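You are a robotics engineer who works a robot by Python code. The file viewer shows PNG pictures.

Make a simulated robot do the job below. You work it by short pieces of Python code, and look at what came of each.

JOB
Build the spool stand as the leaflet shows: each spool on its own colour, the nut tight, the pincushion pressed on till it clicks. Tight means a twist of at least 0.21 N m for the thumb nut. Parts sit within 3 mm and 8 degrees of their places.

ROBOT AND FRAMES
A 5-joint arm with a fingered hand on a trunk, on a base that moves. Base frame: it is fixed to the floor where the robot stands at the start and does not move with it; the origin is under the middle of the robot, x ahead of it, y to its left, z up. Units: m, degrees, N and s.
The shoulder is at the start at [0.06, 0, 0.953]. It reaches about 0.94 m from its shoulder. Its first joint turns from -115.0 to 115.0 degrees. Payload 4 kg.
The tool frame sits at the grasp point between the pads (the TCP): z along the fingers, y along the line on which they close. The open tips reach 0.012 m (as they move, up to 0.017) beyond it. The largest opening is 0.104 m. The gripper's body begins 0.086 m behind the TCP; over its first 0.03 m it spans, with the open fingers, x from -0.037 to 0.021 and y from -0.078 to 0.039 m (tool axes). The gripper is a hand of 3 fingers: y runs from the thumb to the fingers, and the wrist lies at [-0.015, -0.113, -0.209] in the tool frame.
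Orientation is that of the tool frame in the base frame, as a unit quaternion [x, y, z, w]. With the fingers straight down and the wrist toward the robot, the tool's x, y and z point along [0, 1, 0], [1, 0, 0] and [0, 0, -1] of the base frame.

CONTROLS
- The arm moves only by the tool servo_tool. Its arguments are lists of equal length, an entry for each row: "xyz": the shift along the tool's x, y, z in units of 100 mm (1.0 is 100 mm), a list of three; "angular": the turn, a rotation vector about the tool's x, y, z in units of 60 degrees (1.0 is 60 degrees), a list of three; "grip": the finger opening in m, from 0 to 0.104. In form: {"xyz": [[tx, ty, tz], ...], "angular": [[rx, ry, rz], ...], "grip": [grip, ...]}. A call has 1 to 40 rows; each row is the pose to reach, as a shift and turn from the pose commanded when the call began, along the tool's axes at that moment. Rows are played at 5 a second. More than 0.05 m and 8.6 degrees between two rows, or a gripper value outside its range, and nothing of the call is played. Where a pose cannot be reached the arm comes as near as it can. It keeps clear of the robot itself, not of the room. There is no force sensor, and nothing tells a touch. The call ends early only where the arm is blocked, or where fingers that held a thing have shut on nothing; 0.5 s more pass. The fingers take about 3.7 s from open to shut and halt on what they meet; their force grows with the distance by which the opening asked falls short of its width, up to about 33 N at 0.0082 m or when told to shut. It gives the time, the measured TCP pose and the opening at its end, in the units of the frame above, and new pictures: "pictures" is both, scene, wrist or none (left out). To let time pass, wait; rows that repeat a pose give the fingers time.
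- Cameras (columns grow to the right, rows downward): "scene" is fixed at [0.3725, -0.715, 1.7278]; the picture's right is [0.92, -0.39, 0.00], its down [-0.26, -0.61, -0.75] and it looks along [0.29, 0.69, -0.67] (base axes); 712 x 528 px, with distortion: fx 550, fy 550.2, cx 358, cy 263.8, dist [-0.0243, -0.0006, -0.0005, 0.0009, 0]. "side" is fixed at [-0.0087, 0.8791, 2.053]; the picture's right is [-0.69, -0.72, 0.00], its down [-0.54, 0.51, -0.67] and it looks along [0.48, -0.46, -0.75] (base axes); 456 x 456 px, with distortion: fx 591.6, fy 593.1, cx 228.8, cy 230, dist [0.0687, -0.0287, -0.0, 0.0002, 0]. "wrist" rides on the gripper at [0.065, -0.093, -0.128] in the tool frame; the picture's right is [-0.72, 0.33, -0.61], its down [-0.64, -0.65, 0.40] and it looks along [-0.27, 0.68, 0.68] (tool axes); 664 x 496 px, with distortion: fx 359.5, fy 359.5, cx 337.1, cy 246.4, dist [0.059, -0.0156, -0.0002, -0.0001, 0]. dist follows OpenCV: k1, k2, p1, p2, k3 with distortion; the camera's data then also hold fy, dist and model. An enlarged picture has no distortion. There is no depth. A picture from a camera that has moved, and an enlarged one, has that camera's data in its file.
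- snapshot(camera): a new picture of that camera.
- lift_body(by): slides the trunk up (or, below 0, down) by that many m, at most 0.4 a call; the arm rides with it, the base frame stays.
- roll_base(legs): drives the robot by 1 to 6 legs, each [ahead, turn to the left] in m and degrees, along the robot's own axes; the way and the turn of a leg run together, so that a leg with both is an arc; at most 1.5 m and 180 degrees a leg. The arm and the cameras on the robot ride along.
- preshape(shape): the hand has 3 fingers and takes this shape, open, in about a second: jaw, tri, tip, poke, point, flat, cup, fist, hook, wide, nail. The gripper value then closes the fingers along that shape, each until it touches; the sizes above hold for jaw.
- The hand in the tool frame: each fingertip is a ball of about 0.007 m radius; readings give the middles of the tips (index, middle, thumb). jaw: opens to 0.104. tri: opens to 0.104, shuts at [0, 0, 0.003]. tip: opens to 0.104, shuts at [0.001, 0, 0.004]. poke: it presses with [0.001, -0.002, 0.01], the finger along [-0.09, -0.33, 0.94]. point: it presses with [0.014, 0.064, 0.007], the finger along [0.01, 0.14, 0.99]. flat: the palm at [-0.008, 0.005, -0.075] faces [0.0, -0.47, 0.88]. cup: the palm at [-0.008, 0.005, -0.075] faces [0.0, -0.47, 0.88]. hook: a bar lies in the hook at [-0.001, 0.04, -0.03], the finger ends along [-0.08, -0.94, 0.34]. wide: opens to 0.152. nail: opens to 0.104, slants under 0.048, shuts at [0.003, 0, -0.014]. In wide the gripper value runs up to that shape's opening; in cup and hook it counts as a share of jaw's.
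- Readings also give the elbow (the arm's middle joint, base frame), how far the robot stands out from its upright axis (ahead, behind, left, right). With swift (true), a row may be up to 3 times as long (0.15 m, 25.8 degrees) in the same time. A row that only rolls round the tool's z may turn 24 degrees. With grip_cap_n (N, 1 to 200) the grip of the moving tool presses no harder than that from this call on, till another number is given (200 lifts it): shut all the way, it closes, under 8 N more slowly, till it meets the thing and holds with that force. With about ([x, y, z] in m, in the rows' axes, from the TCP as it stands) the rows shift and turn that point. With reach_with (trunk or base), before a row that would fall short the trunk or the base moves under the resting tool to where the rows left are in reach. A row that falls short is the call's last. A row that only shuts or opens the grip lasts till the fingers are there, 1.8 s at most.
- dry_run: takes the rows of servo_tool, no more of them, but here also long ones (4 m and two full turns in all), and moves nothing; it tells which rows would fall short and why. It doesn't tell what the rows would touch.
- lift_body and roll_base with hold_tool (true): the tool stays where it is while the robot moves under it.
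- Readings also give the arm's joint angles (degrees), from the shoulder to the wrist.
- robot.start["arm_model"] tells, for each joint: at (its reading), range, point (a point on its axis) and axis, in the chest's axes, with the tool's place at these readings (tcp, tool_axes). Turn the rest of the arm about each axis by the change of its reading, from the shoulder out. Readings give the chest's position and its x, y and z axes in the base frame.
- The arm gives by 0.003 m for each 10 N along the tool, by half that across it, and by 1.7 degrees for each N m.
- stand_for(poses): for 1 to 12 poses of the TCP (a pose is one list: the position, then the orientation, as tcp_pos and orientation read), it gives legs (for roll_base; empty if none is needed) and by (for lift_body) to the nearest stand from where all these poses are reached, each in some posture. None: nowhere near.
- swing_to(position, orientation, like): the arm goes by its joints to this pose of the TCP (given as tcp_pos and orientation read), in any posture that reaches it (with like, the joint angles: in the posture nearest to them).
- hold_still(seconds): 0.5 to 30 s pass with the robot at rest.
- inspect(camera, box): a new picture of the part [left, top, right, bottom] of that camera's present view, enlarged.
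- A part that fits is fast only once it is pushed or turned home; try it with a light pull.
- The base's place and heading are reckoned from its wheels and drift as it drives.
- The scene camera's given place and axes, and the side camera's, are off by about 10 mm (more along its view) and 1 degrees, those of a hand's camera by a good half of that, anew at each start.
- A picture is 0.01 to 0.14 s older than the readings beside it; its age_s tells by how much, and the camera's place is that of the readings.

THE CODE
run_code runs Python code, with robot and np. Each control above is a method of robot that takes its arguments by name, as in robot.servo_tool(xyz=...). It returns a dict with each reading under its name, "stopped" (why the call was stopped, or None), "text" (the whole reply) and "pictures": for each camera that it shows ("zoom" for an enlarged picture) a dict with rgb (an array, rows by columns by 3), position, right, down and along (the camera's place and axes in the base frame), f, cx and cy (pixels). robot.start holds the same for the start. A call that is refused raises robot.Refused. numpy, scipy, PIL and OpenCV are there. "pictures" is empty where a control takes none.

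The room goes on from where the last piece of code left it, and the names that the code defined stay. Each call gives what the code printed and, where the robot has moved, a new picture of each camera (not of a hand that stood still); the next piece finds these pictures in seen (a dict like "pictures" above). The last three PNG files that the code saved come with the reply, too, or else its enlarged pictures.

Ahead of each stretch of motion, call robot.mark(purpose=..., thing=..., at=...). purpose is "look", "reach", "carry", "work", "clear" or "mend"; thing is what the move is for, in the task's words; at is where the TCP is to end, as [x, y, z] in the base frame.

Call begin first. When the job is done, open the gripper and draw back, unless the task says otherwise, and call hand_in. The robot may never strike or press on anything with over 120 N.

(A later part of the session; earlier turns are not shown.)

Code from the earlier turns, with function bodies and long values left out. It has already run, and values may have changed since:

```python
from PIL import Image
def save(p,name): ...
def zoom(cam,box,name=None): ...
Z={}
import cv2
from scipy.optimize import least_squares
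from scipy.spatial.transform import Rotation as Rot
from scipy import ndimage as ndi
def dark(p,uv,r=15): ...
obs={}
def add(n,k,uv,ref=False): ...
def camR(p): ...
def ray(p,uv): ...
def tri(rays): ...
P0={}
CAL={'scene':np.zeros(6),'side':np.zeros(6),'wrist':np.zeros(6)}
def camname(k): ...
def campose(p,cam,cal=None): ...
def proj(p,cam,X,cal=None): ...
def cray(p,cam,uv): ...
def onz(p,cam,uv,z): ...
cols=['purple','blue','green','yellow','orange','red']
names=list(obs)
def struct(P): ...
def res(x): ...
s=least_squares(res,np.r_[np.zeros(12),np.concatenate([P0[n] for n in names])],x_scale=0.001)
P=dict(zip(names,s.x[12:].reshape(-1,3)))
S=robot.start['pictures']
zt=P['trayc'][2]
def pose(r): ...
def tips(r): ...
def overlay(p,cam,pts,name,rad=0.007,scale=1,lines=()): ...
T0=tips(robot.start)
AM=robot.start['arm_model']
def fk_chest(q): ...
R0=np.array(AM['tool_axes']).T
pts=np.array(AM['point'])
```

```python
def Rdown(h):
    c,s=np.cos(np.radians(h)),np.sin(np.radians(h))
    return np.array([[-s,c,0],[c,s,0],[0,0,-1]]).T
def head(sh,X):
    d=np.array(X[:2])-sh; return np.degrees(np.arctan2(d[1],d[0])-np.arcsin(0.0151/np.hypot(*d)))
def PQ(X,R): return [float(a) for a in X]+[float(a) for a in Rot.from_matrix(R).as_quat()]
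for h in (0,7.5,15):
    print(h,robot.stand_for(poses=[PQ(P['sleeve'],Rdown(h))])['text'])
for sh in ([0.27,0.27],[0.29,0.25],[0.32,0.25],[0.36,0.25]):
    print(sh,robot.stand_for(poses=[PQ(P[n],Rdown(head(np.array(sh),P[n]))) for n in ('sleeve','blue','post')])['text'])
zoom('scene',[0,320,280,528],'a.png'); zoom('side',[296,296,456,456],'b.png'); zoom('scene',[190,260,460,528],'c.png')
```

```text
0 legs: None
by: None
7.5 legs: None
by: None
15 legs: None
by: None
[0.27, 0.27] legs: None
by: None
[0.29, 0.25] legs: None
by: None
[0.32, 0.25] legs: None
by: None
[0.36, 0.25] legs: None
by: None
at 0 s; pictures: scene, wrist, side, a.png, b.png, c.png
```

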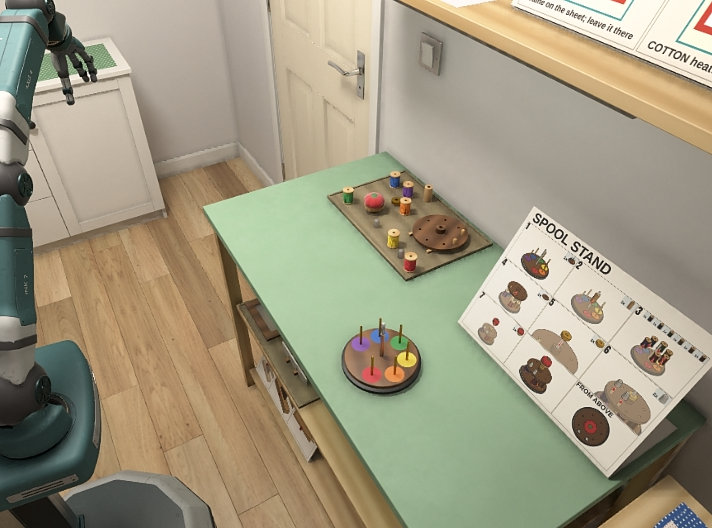

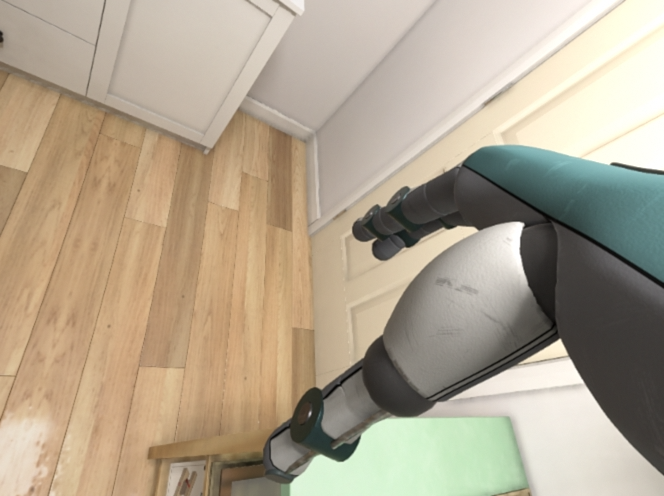

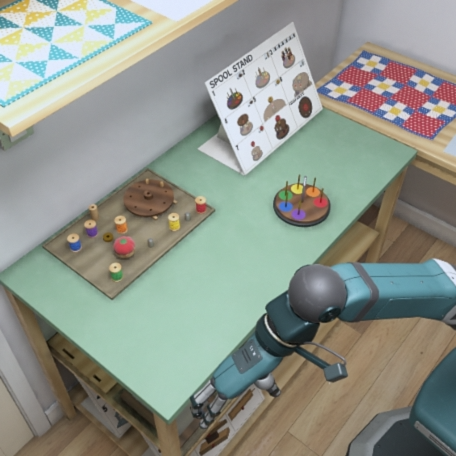

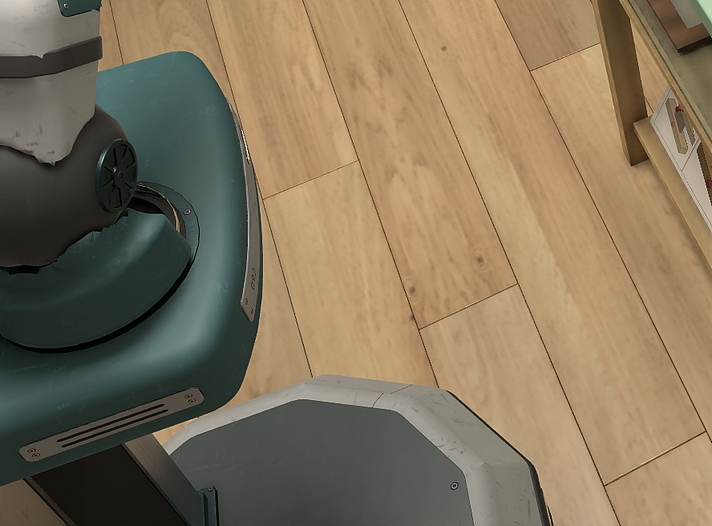

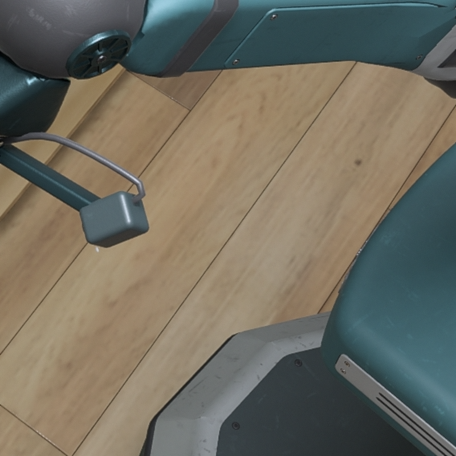

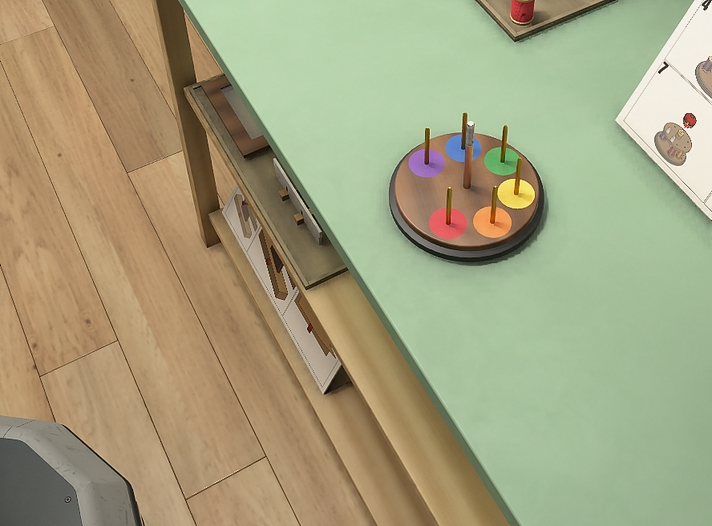

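```python
pa=zoom('scene',[0,320,280,528]); pb=zoom('side',[296,296,456,456]); pc=zoom('scene',[190,260,460,528])
print('screw',tri([cray(pa,'scene',(455,486)),cray(pb,'side',(236,425))]),tri([cray(pa,'scene',(455,486)),cray(pb,'side',(298,362))]))
for z in (0.15,0.2,0.25,0.3):
    print(z,[onz(pa,'scene',uv,z)[:2].round(3) for uv in [(320,375),(447,390),(533,463),(550,524)]],[onz(pb,'side',uv,z)[:2].round(3) for uv in [(141,452),(150,424),(232,335),(328,312)]])
print('leg foot',onz(pc,'scene',(207,247),0))
for z in (0.1,0.15,0.2): print('low shelf',z,onz(pc,'scene',(209,214),z),onz(pc,'scene',(396,525),z))
for z in (0.45,0.5,0.55): print('mid shelf',z,onz(pc,'scene',(184,88),z),onz(pc,'scene',(455,525),z))
for z in (0.75,0.8,0.85): print('chest',z,[onz(pa,'scene',uv,z)[:2].round(3) for uv in [(205,60),(250,160),(262,280),(235,395)]])
for n in ('green','red','orange','hub','blue','sleeve'):
    for t in (0,10,20,30):
        R=Rdown(7.5)@Rot.from_rotvec([-np.radians(t),0,0]).as_matrix()
        r=robot.stand_for(poses=[PQ(P[n],R)]); 
        if r['legs'] is not None:
            x=y=h=0
            for a,b in r['legs']:
                for i in range(50):
                    h+=np.radians(b)/100;x+=a/50*np.cos(h);y+=a/50*np.sin(h);h+=np.radians(b)/100
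            print(n,t,r['legs'],r['by'],round(x,3),round(y,3),round(np.degrees(h),1),'edge dist',round(((0.475-x)*np.cos(np.radians(7.3))+(0.595-y)*np.sin(np.radians(7.3))),3))
        else: print(n,t,None)
```

```text
screw (array([0.199 , 0.0506, 0.2583]), [np.float64(0.000808323643070135), np.float64(0.0008083236430701392)]) (array([ 0.1973, -0.0024,  0.3546]), [np.float64(0.014052313300568098), np.float64(0.014052313300568026)])
0.15 [array([0.059, 0.307]), array([0.198, 0.228]), array([0.275, 0.099]), array([0.278, 0.023])] [array([0.265, 0.103]), array([0.278, 0.07 ]), array([ 0.28 , -0.083]), array([ 0.219, -0.189])]
0.2 [array([0.069, 0.275]), array([0.203, 0.198]), array([0.278, 0.073]), array([ 0.281, -0.001])] [array([0.258, 0.123]), array([0.271, 0.092]), array([ 0.272, -0.057]), array([ 0.213, -0.161])]
0.25 [array([0.079, 0.243]), array([0.209, 0.168]), array([0.281, 0.047]), array([ 0.284, -0.024])] [array([0.25 , 0.144]), array([0.263, 0.113]), array([ 0.264, -0.032]), array([ 0.207, -0.133])]
0.3 [array([0.089, 0.21 ]), array([0.214, 0.138]), array([0.284, 0.021]), array([ 0.287, -0.047])] [array([0.243, 0.164]), array([0.256, 0.134]), array([ 0.257, -0.007]), array([ 0.201, -0.105])]
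leg foot [0.4979 0.5709 0.    ]
low shelf 0.1 [0.5132 0.5674 0.1   ] [ 0.6199 -0.094   0.1   ]
low shelf 0.15 [0.5089 0.528  0.15  ] [ 0.6123 -0.1131  0.15  ]
low shelf 0.2 [0.5046 0.4886 0.2   ] [ 0.6047 -0.1321  0.2   ]
mid shelf 0.45 [0.5118 0.5572 0.45  ] [ 0.6299 -0.2545  0.45  ]
mid shelf 0.5 [0.5064 0.5075 0.5   ] [ 0.6198 -0.2725  0.5   ]
mid shelf 0.55 [0.5009 0.4577 0.55  ] [ 0.6098 -0.2905  0.55  ]
chest 0.75 [array([0.113, 0.279]), array([0.143, 0.146]), array([0.144, 0.02 ]), array([ 0.118, -0.073])]
chest 0.8 [array([0.126, 0.228]), array([0.155, 0.102]), array([ 0.156, -0.018]), array([ 0.131, -0.106])]
chest 0.85 [array([0.139, 0.177]), array([0.167, 0.058]), array([ 0.167, -0.055]), array([ 0.144, -0.139])]
green 0 [[0.0, 59.0], [0.4373, 0.0], [0.0, -59.0]] 0.0 0.225 0.375 0.0 edge dist 0.276
green 10 [[0.0, 68.2], [0.4039, 0.0], [0.0, -83.2]] 0.0 0.15 0.375 -15.0 edge dist 0.35
green 20 [[0.0, 68.2], [0.4039, 0.0], [0.0, -83.2]] 0.0 0.15 0.375 -15.0 edge dist 0.35
green 30 [[0.0, 68.2], [0.4039, 0.0], [0.0, -83.2]] 0.0 0.15 0.375 -15.0 edge dist 0.35
red 0 [[0.225, 0.0], [0.0, 30.0]] 0.0 0.225 0.0 30.0 edge dist 0.324
red 10 [[0.15, 0.0], [0.0, 30.0]] 0.0 0.15 0.0 30.0 edge dist 0.398
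red 20 [[0.15, 0.0], [0.0, 30.0]] 0.0 0.15 0.0 30.0 edge dist 0.398
red 30 [[0.075, 0.0], [0.0, 15.0]] 0.0 0.075 0.0 15.0 edge dist 0.472
orange 0 [[0.0, 45.0], [0.3182, 0.0], [0.0, -45.0]] 0.1 0.225 0.225 -0.0 edge dist 0.295
orange 10 [[0.0, 45.0], [0.3182, 0.0], [0.0, -30.0]] 0.1 0.225 0.225 15.0 edge dist 0.295
orange 20 [[0.0, 45.0], [0.3182, 0.0], [0.0, -30.0]] 0.0 0.225 0.225 15.0 edge dist 0.295
orange 30 [[0.0, 45.0], [0.3182, 0.0], [0.0, -30.0]] 0.0 0.225 0.225 15.0 edge dist 0.295
hub 0 [[0.0, 18.4], [0.2372, 0.0], [0.0, 11.6]] 0.1 0.225 0.075 30.0 edge dist 0.314
hub 10 [[0.0, 18.4], [0.2372, 0.0], [0.0, 11.6]] 0.1 0.225 0.075 30.0 edge dist 0.314
hub 20 [[0.0, 18.4], [0.2372, 0.0], [0.0, 11.6]] 0.0 0.225 0.075 30.0 edge dist 0.314
hub 30 [[0.0, 18.4], [0.2372, 0.0], [0.0, 11.6]] 0.0 0.225 0.075 30.0 edge dist 0.314
blue 0 [[0.0, 59.0], [0.4373, 0.0], [0.0, -59.0]] 0.1 0.225 0.375 0.0 edge dist 0.276
blue 10 [[0.0, 59.0], [0.4373, 0.0], [0.0, -59.0]] 0.1 0.225 0.375 0.0 edge dist 0.276
blue 20 [[0.0, 59.0], [0.4373, 0.0], [0.0, -59.0]] 0.0 0.225 0.375 0.0 edge dist 0.276
blue 30 [[0.0, 59.0], [0.4373, 0.0], [0.0, -74.0]] 0.0 0.225 0.375 -15.0 edge dist 0.276
sleeve 0 None
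sleeve 10 None
sleeve 20 [[0.0, 45.0], [0.3182, 0.0], [0.0, -15.0]] 0.0 0.225 0.225 30.0 edge dist 0.295
sleeve 30 [[0.0, 45.0], [0.3182, 0.0], [0.0, -15.0]] 0.0 0.225 0.225 30.0 edge dist 0.295
at 0 s; pictures: scene, wrist, side, 031_zoom.png, 032_zoom.png, 033_zoom.png
```

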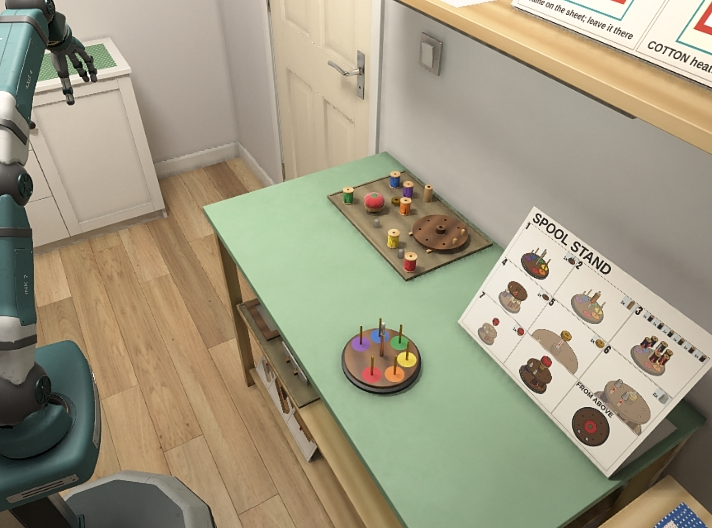

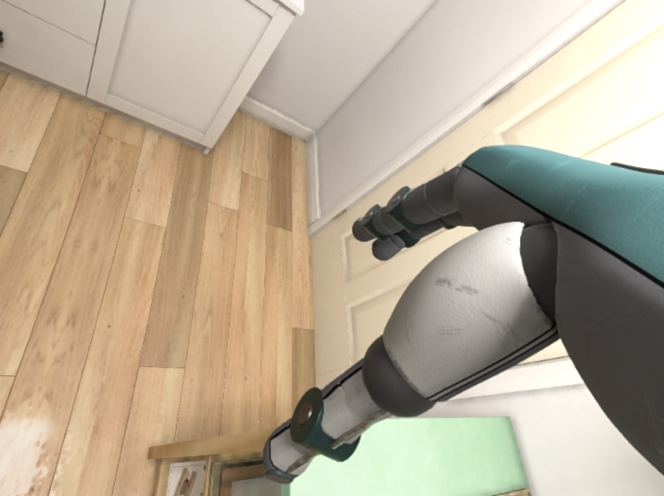

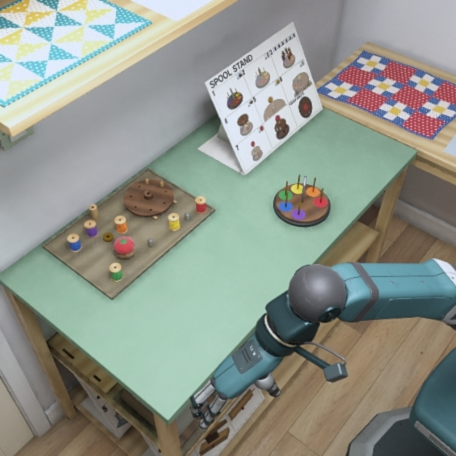

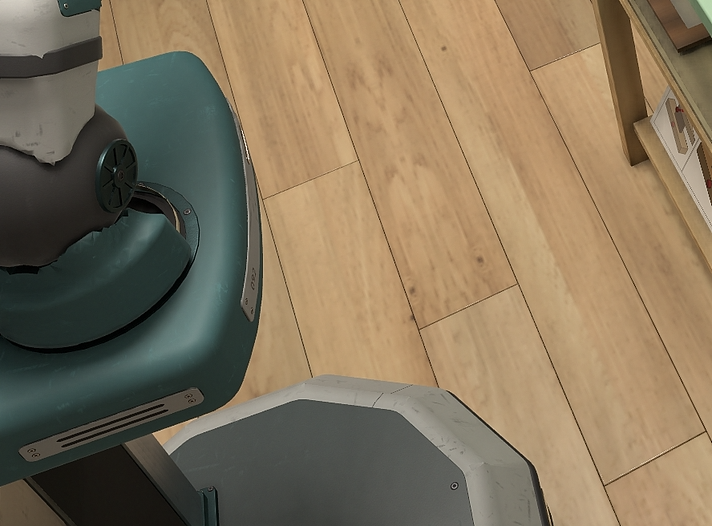

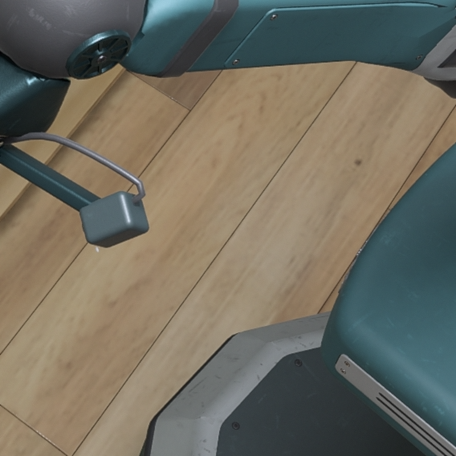

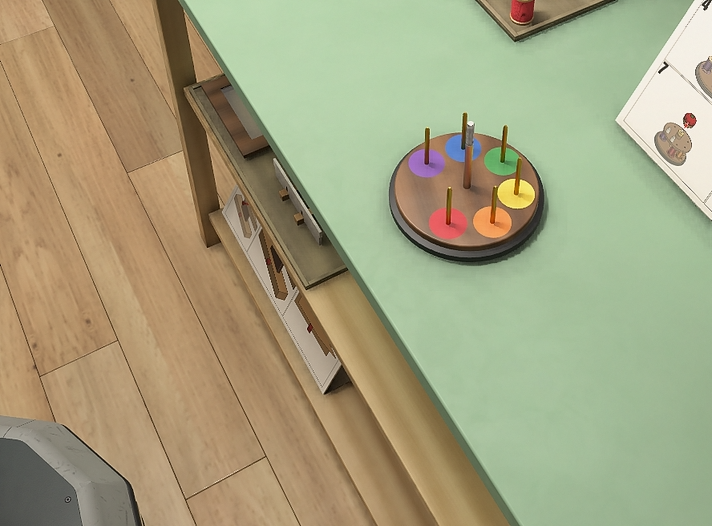

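```python
def plane(p,cam,a,b):
    o,d=cray(p,cam,a);_,e=cray(p,cam,b);n=np.cross(d,e);return n/np.linalg.norm(n),o
n1,o1=plane(S['scene'],'scene',(393,0),(712,152)); n2,o2=plane(S['side'],'side',(12,140),(237,0))
for y in (0.0,0.4): print('shelf edge',y,np.linalg.solve([n1,n2,[0,1,0]],[n1@o1,n2@o2,y]))
robot.mark(purpose='reach',thing='sleeve',at=[1.067,0.375,0.866])
r=robot.roll_base(legs=[[0.07,33.5],[0.225,0]]); print(r['text'])
r=robot.lift_body(by=0.12); print(r['text'])
last=r
```

```text
shelf edge 0.0 [0.834  0.     1.4499]
shelf edge 0.4 [0.7823 0.4    1.446 ]
clock: 3.3
tcp_pos: [0.1631, 0.7811, 1.2013]
orientation: [-0.103, 0.995, 0.0, 0.0]
finger_gap: 0.1036
shape: jaw
fingertips: [[0.0061, 0.058, 0.003], [-0.0114, 0.0592, 0.0039], [0.0005, -0.0587, 0.0016]]
joint angles: [-68.9, 30.8, 0.0, 33.6, 0.0, 78.6, 0.1]
elbow: [0.265, 0.3741, 1.2237]
trunk travel left (down, up): [-0.466, 0.524]
robot x, y, heading: [0.2586, 0.1421, 33.1]
stands out: [0.315, 0.286, 0.658, 0.326]
chest position: [0.2563, 0.143, 0.9531]
chest axes: [[0.8387, 0.5446, 0.0008], [-0.5446, 0.8387, -0.0002], [-0.0008, -0.0002, 1.0]]
clock: 5.3
tcp_pos: [0.1618, 0.7804, 1.3226]
orientation: [-0.103, 0.995, -0.002, -0.002]
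finger_gap: 0.1037
shape: jaw
fingertips: [[0.0061, 0.058, 0.003], [-0.0114, 0.0592, 0.0039], [0.0005, -0.0587, 0.0016]]
joint angles: [-68.9, 30.9, 0.0, 33.5, 0.0, 78.6, 0.1]
elbow: [0.2637, 0.3754, 1.3462]
trunk travel left (down, up): [-0.586, 0.404]
robot x, y, heading: [0.2585, 0.142, 33.1]
stands out: [0.316, 0.286, 0.658, 0.326]
chest position: [0.2576, 0.1423, 1.0732]
chest axes: [[0.8382, 0.5454, -0.0001], [-0.5454, 0.8382, -0.0006], [-0.0002, 0.0006, 1.0]]
at 5 s; pictures: scene, wrist, side
```

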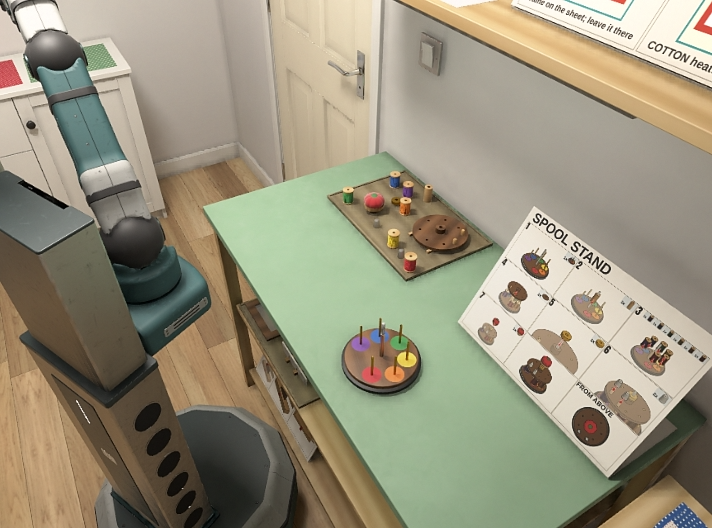

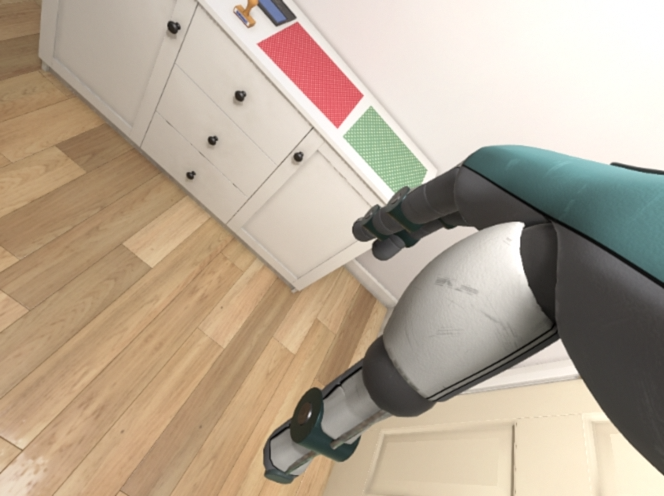

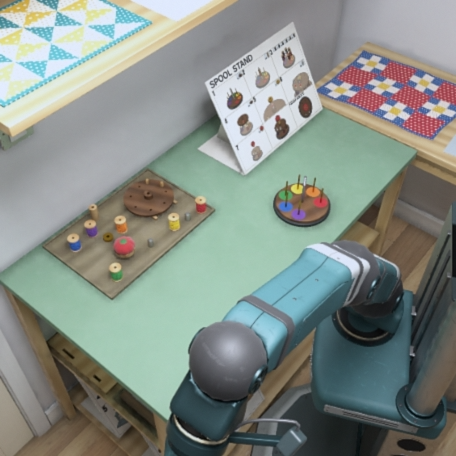

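```python
from scipy.interpolate import BSpline
HD=33.03
SH=np.array([0.2572,0.1425])+0.06*np.array([np.cos(np.radians(HD)),np.sin(np.radians(HD))])
def Rat(X): return Rdown(head(SH,X))
CMD={'p':np.array([0.1624,0.7807,1.3222]),'g':0.104}; CMD['R']=Rat(CMD['p'])
print(Rot.from_matrix(CMD['R']).as_quat())
LOG=[]
def rows_of(poses):
    p0,R0=CMD['p'],CMD['R']
    return dict(xyz=[(R0.T@(p-p0)*10).tolist() for p,R,g in poses],
      angular=[(np.degrees(Rot.from_matrix(R0.T@R).as_rotvec())/60).tolist() for p,R,g in poses],grip=[float(g) for p,R,g in poses])
def play(poses,quiet=False,**kw):
    global last
    for i in range(0,len(poses),40):
        ch=poses[i:i+40]
        r=robot.servo_tool(**rows_of(ch),**kw); last=r
        CMD['p'],CMD['R'],CMD['g']=np.array(ch[-1][0]),ch[-1][1],ch[-1][2]
        p,R=pose(r); er=np.degrees(Rot.from_matrix(CMD['R'].T@R).as_rotvec())
        LOG.append((dict(CMD),r))
        if not quiet or r['stopped']: print('t',r['clock'],'cmd',CMD['p'],'err mm',((p-CMD['p'])*1000).round(1),'deg',er.round(2),'gap',r['finger_gap'],'q',r['joint angles'],'chest z',r['chest position'][2],'stopped',r['stopped'])
        if r['stopped']: print(r['text']); raise RuntimeError('stopped')
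    return r
def curve(ctrl,v=0.04,a=0.012,v0=0.0,v1=0.0):
    c=np.array(ctrl,float); k=min(2,len(c)-1)
    t=np.r_[[0]*k,np.linspace(0,1,len(c)-k+1),[1]*k]
    X=BSpline(t,c,k)(np.linspace(0,1,2000)); s=np.r_[0,np.cumsum(np.linalg.norm(np.diff(X,axis=0),axis=1))]
    sm=(s[1:]+s[:-1])/2
    vel=np.minimum(v,np.minimum(np.sqrt(v0**2+2*a*sm),np.sqrt(v1**2+2*a*(s[-1]-sm))))
    T=np.r_[0,np.cumsum(np.diff(s)/np.maximum(vel,1e-9))]; n=max(1,int(np.ceil(T[-1])))
    tt=np.linspace(0,T[-1],n+1)[1:]
    return np.stack([np.interp(tt,T,X[:,i]) for i in range(3)],1)
def path(ctrl,g=None,g_from=0.0,start=None,g0=None,**kw):
    X=curve([CMD['p'] if start is None else start]+list(ctrl),**kw); g0=CMD['g'] if g0 is None else g0
    return [(x,Rat(x),g0 if (g is None or i<g_from*len(X)) else g) for i,x in enumerate(X)]
up=lambda d: np.array([0,0,d])
tgt=np.r_[P['sleeve'][:2]-[0.008,0.002],0.925]
ps=path([[0.45,0.80,1.12],[0.80,0.62,1.0],tgt+[-0.03,0.02,0.05],tgt],g=0.05,v=0.045)
print(len(ps)); print(robot.dry_run(**rows_of(ps))['text'])
for p,R,g in ps[::3]: print(p,p+R@[-0.015,-0.113,-0.209])
```

```text
[-0.1053  0.9944  0.      0.    ]
29
every row is in reach
fingertips at the last pose, as now bent (base frame): [[1.113, 0.388, 0.922], [1.118, 0.372, 0.921], [1.0, 0.355, 0.923]]
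[0.1684 0.7811 1.318 ] [0.2057 0.6734 1.527 ]
[0.2429 0.784  1.2669] [0.267  0.6726 1.4759]
[0.3542 0.7805 1.1955] [0.3576 0.6665 1.4045]
[0.468  0.7643 1.1302] [0.45   0.6517 1.3392]
[0.5832 0.7293 1.0757] [0.5437 0.6224 1.2847]
[0.6955 0.6714 1.037 ] [0.6354 0.5745 1.246 ]
[0.8034 0.6008 1.0074] [0.7254 0.5176 1.2164]
[0.9037 0.5169 0.9888] [0.8117 0.4497 1.1978]
[0.9975 0.4258 0.9697] [0.8954 0.3752 1.1787]
[1.0557 0.375  0.93  ] [0.9496 0.3335 1.139 ]
at 5 s; pictures: scene, wrist, side
```

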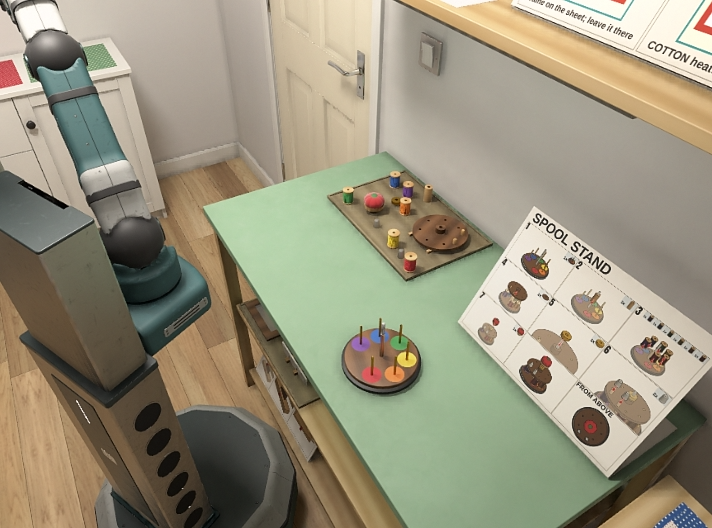

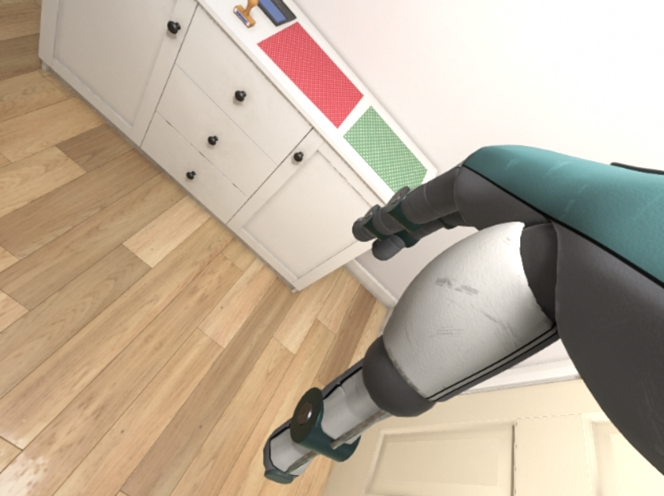

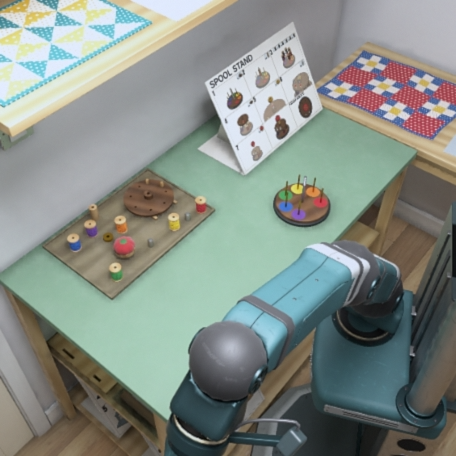

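```python
tgt=np.r_[P['sleeve'][:2]-[0.018,0.004],0.925]
ps=path([[0.45,0.80,1.12],[0.80,0.62,1.0],tgt+[-0.03,0.02,0.05],tgt],g=0.04,v=0.045)
r=play(ps); print(r['text'])
def around(cam,X,name=None,z=6):
    p=S[cam] if cam!='wrist' else robot.snapshot(camera='wrist')['pictures']['wrist']
    uv=proj(p,cam,np.array(X)); H,W=p['rgb'].shape[:2]; w,h=W/z/2,H/z/2
    u=np.clip(uv[0],w,W-w); v=np.clip(uv[1],h,H-h)
    return zoom(cam,[u-w,v-h,u+w,v+h],name)
Z['scene_h1']=around('scene',tgt+up(0.0),'a.png',z=5); Z['side_h1']=around('side',tgt,'b.png',z=4)
Z['wrist_1']=robot.snapshot(camera='wrist')['pictures']['wrist']; RD={'wrist_1':r}
overlay(Z['wrist_1'],'wrist',[P[n] for n in names if P[n][1]>0.1],'c.png',rad=0.003,scale=2)
```

```text
t 11.6 cmd [1.049  0.3708 0.925 ] err mm [-3.7 -2.2 -0.7] deg [-0.09  0.07  0.16] gap 0.0401 q [19.5, 57.0, 0.0, 53.9, 0.0, 31.9, 0.1] chest z 1.0732 stopped None
clock: 11.6
tcp_pos: [1.0453, 0.3686, 0.9243]
orientation: [0.619, 0.785, 0.001, 0.0]
finger_gap: 0.0401
shape: jaw
fingertips: [[0.0066, 0.0254, 0.0038], [-0.0111, 0.0261, 0.0036], [0.0009, -0.0283, 0.0023]]
joint angles: [19.5, 57.0, 0.0, 53.9, 0.0, 31.9, 0.1]
elbow: [0.6033, 0.2464, 1.2257]
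joints allow a turn about the tool's z of: [0.0, 0.0]
trunk travel left (down, up): [-0.586, 0.404]
robot x, y, heading: [0.2585, 0.142, 33.2]
stands out: [0.843, 0.286, 0.326, 0.326]
chest position: [0.2578, 0.1419, 1.0732]
chest axes: [[0.8382, 0.5454, -0.0001], [-0.5454, 0.8382, -0.0001], [0.0, 0.0001, 1.0]]
at 12 s; pictures: scene, wrist, side, a.png, b.png, c.png
```

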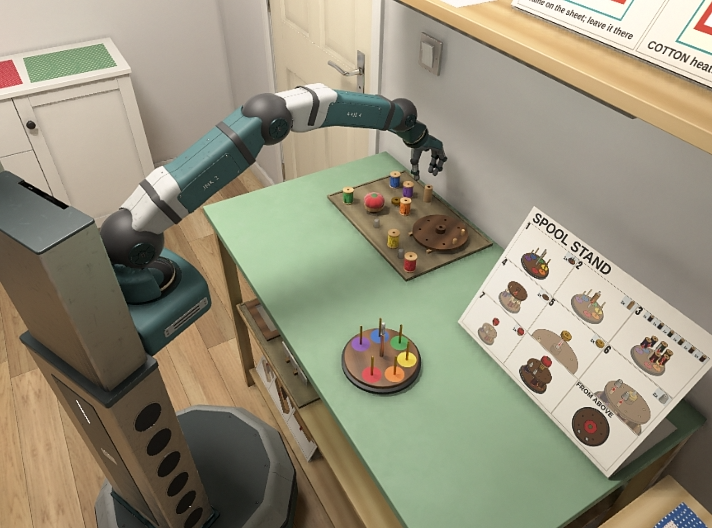

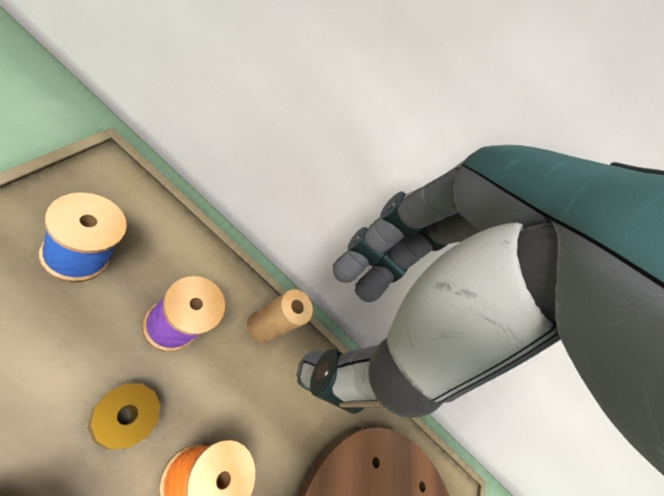

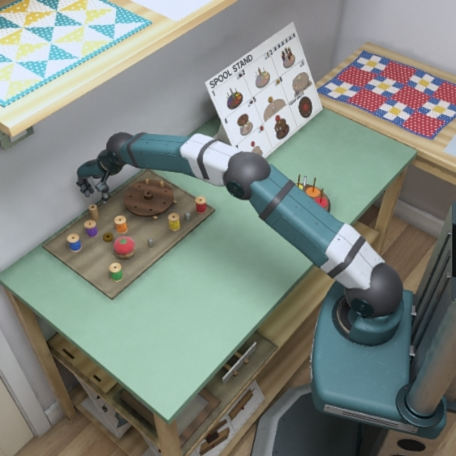

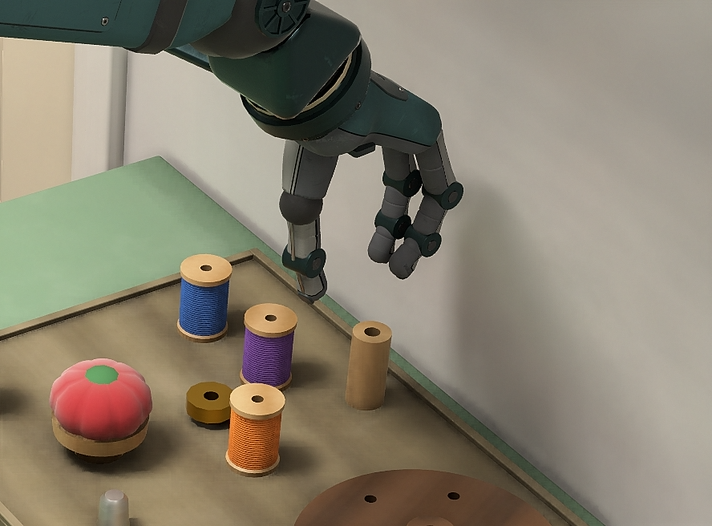

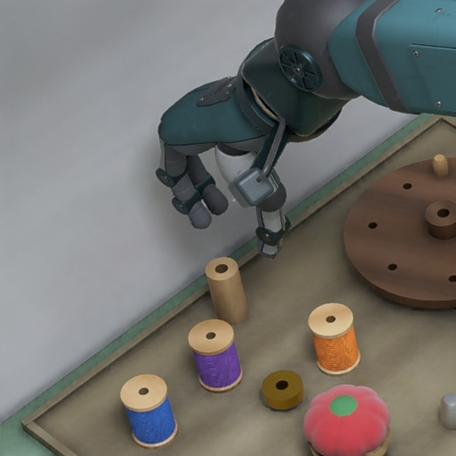

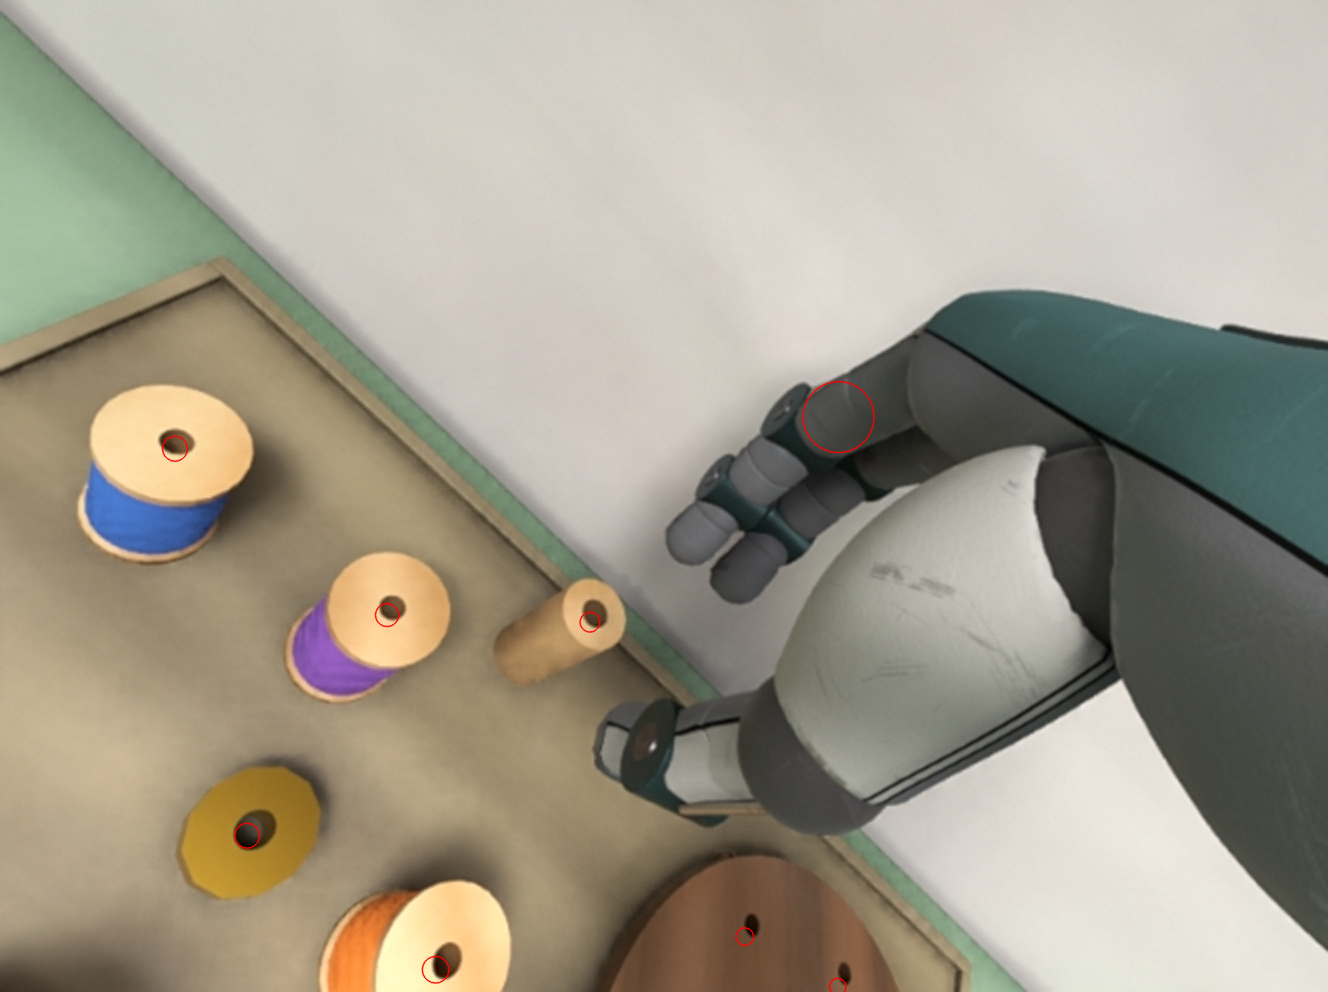

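```python
def pnp(p,pairs,prior=True):
    X=np.array([P[n] if isinstance(n,str) else n for n,_ in pairs]); U=np.array([u for _,u in pairs])
    f=lambda c: np.r_[(proj(p,'wrist',X,{'wrist':c})-U).ravel(),(c-CAL['wrist'])/np.array([.02]*3+[.05]*3)]
    s=least_squares(f,CAL['wrist'].copy(),x_scale=0.001); print('pnp',s.x,s.fun[:-6].round(1)); return s.x
h=lambda u,v:((u+.5)/2-.5,(v+.5)/2-.5)
CAL['wrist']=pnp(Z['wrist_1'],[('blue',h(177,441.5)),('purple',h(392,607)),('sleeve',h(595,613)),('nut',h(255,829)),('orange',h(447,961)),('h2',h(752,925)),('h1',h(845,973))])
print(tips(last))
for a,b,c in [((379.5,251),(201,218.5),h(693,537)),((401,266.5),(217.5,205),h(738,576))]:
    x,e=tri([cray(Z['scene_h1'],'scene',a),cray(Z['side_h1'],'side',b),cray(Z['wrist_1'],'wrist',c)]); p,R=pose(last); print(x,np.round(e,4),R.T@(x-p))
for nm,l in [('thumb end',[('scene_h1',(313,298)),('side_h1',(268,255)),('wrist_1',h(606,738))]),('idx pip',[('side_h1',(162,179)),('wrist_1',h(783,410))]),('idx dip',[('side_h1',(178,207)),('wrist_1',h(712,478))]),('th ip',[('side_h1',(263,237)),('wrist_1',h(648,743))])]:
    x,e=tri([cray(Z[k],camname(k),u) for k,u in l]); print(nm,x,np.round(e,4),R.T@(x-p))
nrm=np.array([0.992,0.127,0])
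for uv in [h(0,10),h(400,390),h(1020,985)]: print('table back edge',(onz(Z['wrist_1'],'wrist',uv,0.8232)-[0.475,0.595,0])@nrm)
pz=zoom('side',[0,340,116,456],'a.png')
Z['side_h1b']=around('side',CMD['p']+up(0.02)); overlay(Z['side_h1b'],'side',tips(last),'b.png',scale=2)
overlay(Z['scene_h1'],'scene',tips(last),'c.png',scale=2)
```

```text
pnp [ 0.0431 -0.0058  0.0311 -0.1134 -0.2467  0.1014] [ -6.7   8.2  -1.9  -2.5   9.7 -12.   17.2  -6.    1.9  -2.4 -15.6  44.3  -6.2 -33.6]
[[1.0685 0.3809 0.9205]
 [1.0733 0.3639 0.9207]
 [1.0176 0.3629 0.922 ]]
[1.0677 0.3763 0.925 ] [0.0008 0.0034 0.0038] [ 0.0023  0.0236 -0.0007]
[1.0715 0.3612 0.9232] [0.0008 0.0028 0.0032] [-0.0133  0.0238  0.0011]
thumb end [1.0213 0.3608 0.9156] [0.0025 0.0025 0.0044] [-0.002  -0.0252  0.0087]
idx pip [1.1165 0.3771 0.9237] [0.0021 0.0021] [-0.0083  0.0712  0.0007]
idx dip [1.0921 0.3798 0.9162] [0.0038 0.0038] [-0.0001  0.0481  0.0082]
th ip [1.0297 0.3544 0.9199] [0.0029 0.0029] [-0.0102 -0.0185  0.0044]
table back edge 0.613315844392562
table back edge 0.5915669902450307
table back edge 0.5566296194290808
at 12 s; pictures: a.png, b.png, c.png
```

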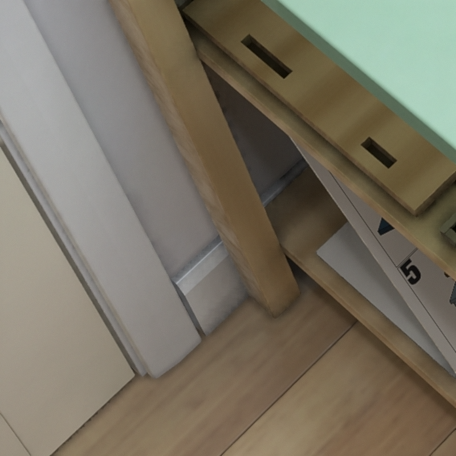

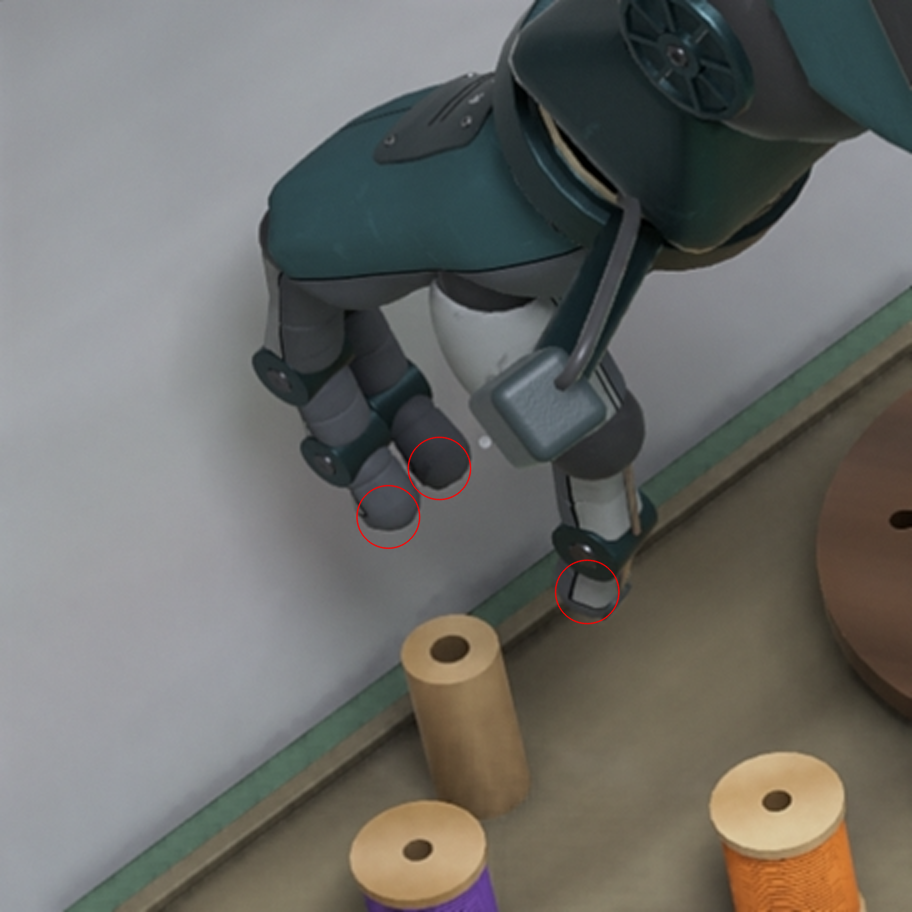

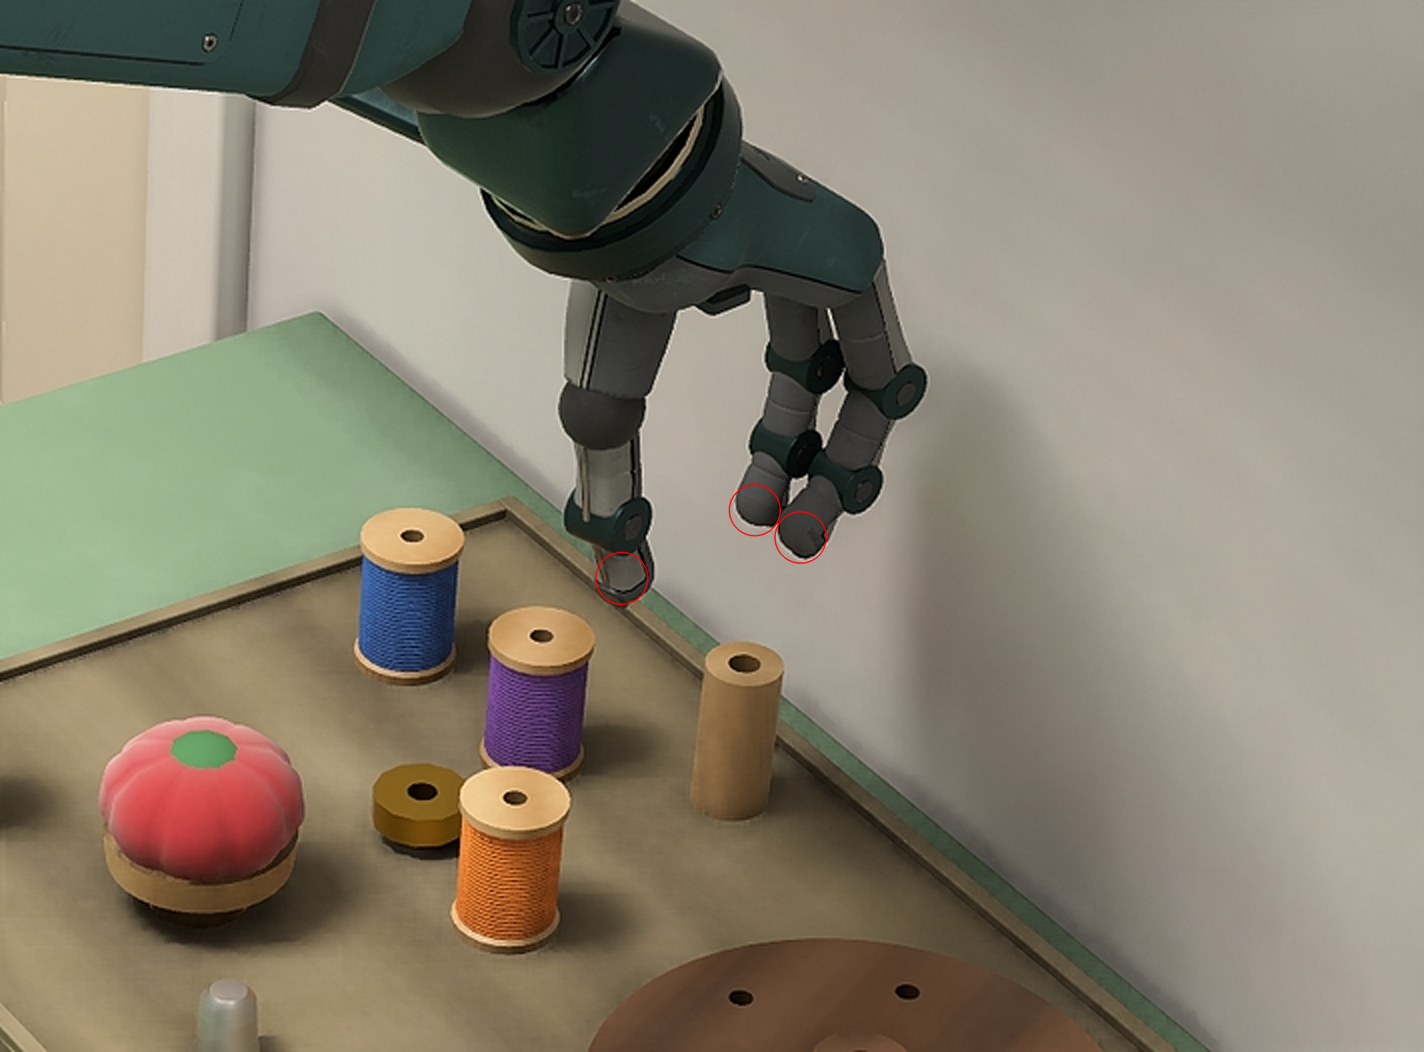

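```python
CAL['wrist']=np.zeros(6)
W1=[('blue',h(177,441.5)),('purple',h(392,607)),('sleeve',h(595,613)),('nut',h(255,829)),('orange',h(447,961)),('h1',h(752,925)),('h0',h(845,973))]
CAL['wrist']=pnp(Z['wrist_1'],W1)
p,R=pose(last)
for nm,l in [('idx',[('scene_h1',h(758,502)),('side_h1b',h(390,502)),('wrist_1',h(693,537))]),('mid',[('scene_h1',h(802,533)),('side_h1b',h(441,460)),('wrist_1',h(738,576))]),('thumb end',[('scene_h1',(313,298)),('side_h1',(268,255)),('wrist_1',h(606,738))]),('idx pip',[('side_h1b',h(279,379)),('wrist_1',h(783,410))]),('idx dip',[('side_h1b',h(325,462)),('wrist_1',h(712,478))]),('th ip',[('side_h1b',h(582,557)),('wrist_1',h(648,743))]),('th mcp',[('scene_h1',h(602,408)),('side_h1b',h(596,430)),('wrist_1',h(820,750))])]:
    x,e=tri([cray(Z[k],camname(k),u) for k,u in l]); print(nm,x,np.round(e,4),R.T@(x-p))
for uv in [h(0,10),h(400,390),h(1020,985)]: print('table back edge',(onz(Z['wrist_1'],'wrist',uv,0.8232)-[0.475,0.595,0])@nrm)
print('baseboard',(onz(pz,'side',(207,336),0)-[0.475,0.595,0])@nrm,(onz(pz,'side',(248,297),0)-[0.475,0.595,0])@nrm)
o,Rc=campose(Z['wrist_1'],'wrist'); print('cam in tool',R.T@(o-p),R.T@(Z['wrist_1']['position']-p))
print(np.degrees(Rot.from_matrix(R.T@Rc@camR(Z['wrist_1']).T@R).as_rotvec()))
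```

```text
pnp [-0.0023  0.0009  0.0011 -0.0093  0.0036  0.0089] [-0.2 -0.1  0.2  0.1  0.1  0.   0.1  0.1 -0.1 -0.2  0.1 -0.1 -0.1  0.2]
idx [1.0687 0.3795 0.9242] [0.0004 0.0002 0.0005] [0.0051 0.0253 0.0002]
mid [1.0734 0.363  0.9229] [0.0005 0.0003 0.0008] [-0.012   0.026   0.0014]
thumb end [1.019  0.3626 0.9153] [0.0007 0.0004 0.0005] [ 0.0003 -0.027   0.009 ]
idx pip [1.0818 0.3919 0.961 ] [0. 0.] [ 0.0142  0.041  -0.0366]
idx dip [1.0782 0.388  0.9348] [0.0004 0.0004] [ 0.0112  0.0365 -0.0104]
th ip [1.0079 0.3665 0.9429] [0.0006 0.0006] [ 0.0067 -0.0368 -0.0187]
th mcp [1.0045 0.3593 0.9795] [0.0002 0.0006 0.0005] [ 0.0005 -0.0418 -0.0553]
table back edge 0.6089538695694465
table back edge 0.6078161816632446
table back edge 0.6081151675515053
baseboard 0.6034019450444158 0.6035218699592988
cam in tool [ 0.0665 -0.0935 -0.1274] [ 0.0658 -0.0929 -0.1299]
[0.1129 0.0373 0.757 ]
at 12 s; pictures: none, as the robot has not moved
```

```python
def on_toolx(pp,cam,uv,x,pr=None):
    p,R=pr or pose(last); o,d=cray(pp,cam,uv); o=R.T@(o-p); d=R.T@d; return o+d*(x-o[0])/d[0]
for nm,uv,xs in [('mid pip',h(905,392),(-0.024,-0.027)),('mid dip',h(864,490),(-0.02,-0.023)),('mcp',h(882,245),(-0.018,-0.026)),('idx pip in',h(828,366),(-0.002,0.0))]:
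    print(nm,[on_toolx(Z['scene_h1'],'scene',uv,x) for x in xs])
pw=zoom('side',[0,100,76,176],'a.png'); pw2=zoom('scene',[340,90,458,178],'b.png'); pw3=zoom('side',[25,385,85,445],'c.png')
```

```text
mid pip [array([-0.024 ,  0.0459, -0.0411]), array([-0.027 ,  0.0427, -0.0438])]
mid dip [array([-0.02  ,  0.0393, -0.011 ]), array([-0.023 ,  0.0361, -0.0137])]
mcp [array([-0.018 ,  0.0362, -0.0859]), array([-0.026 ,  0.0276, -0.0924])]
idx pip in [array([-0.002 ,  0.0384, -0.041 ]), array([ 0.    ,  0.0405, -0.0393])]
at 12 s; pictures: a.png, b.png, c.png
```

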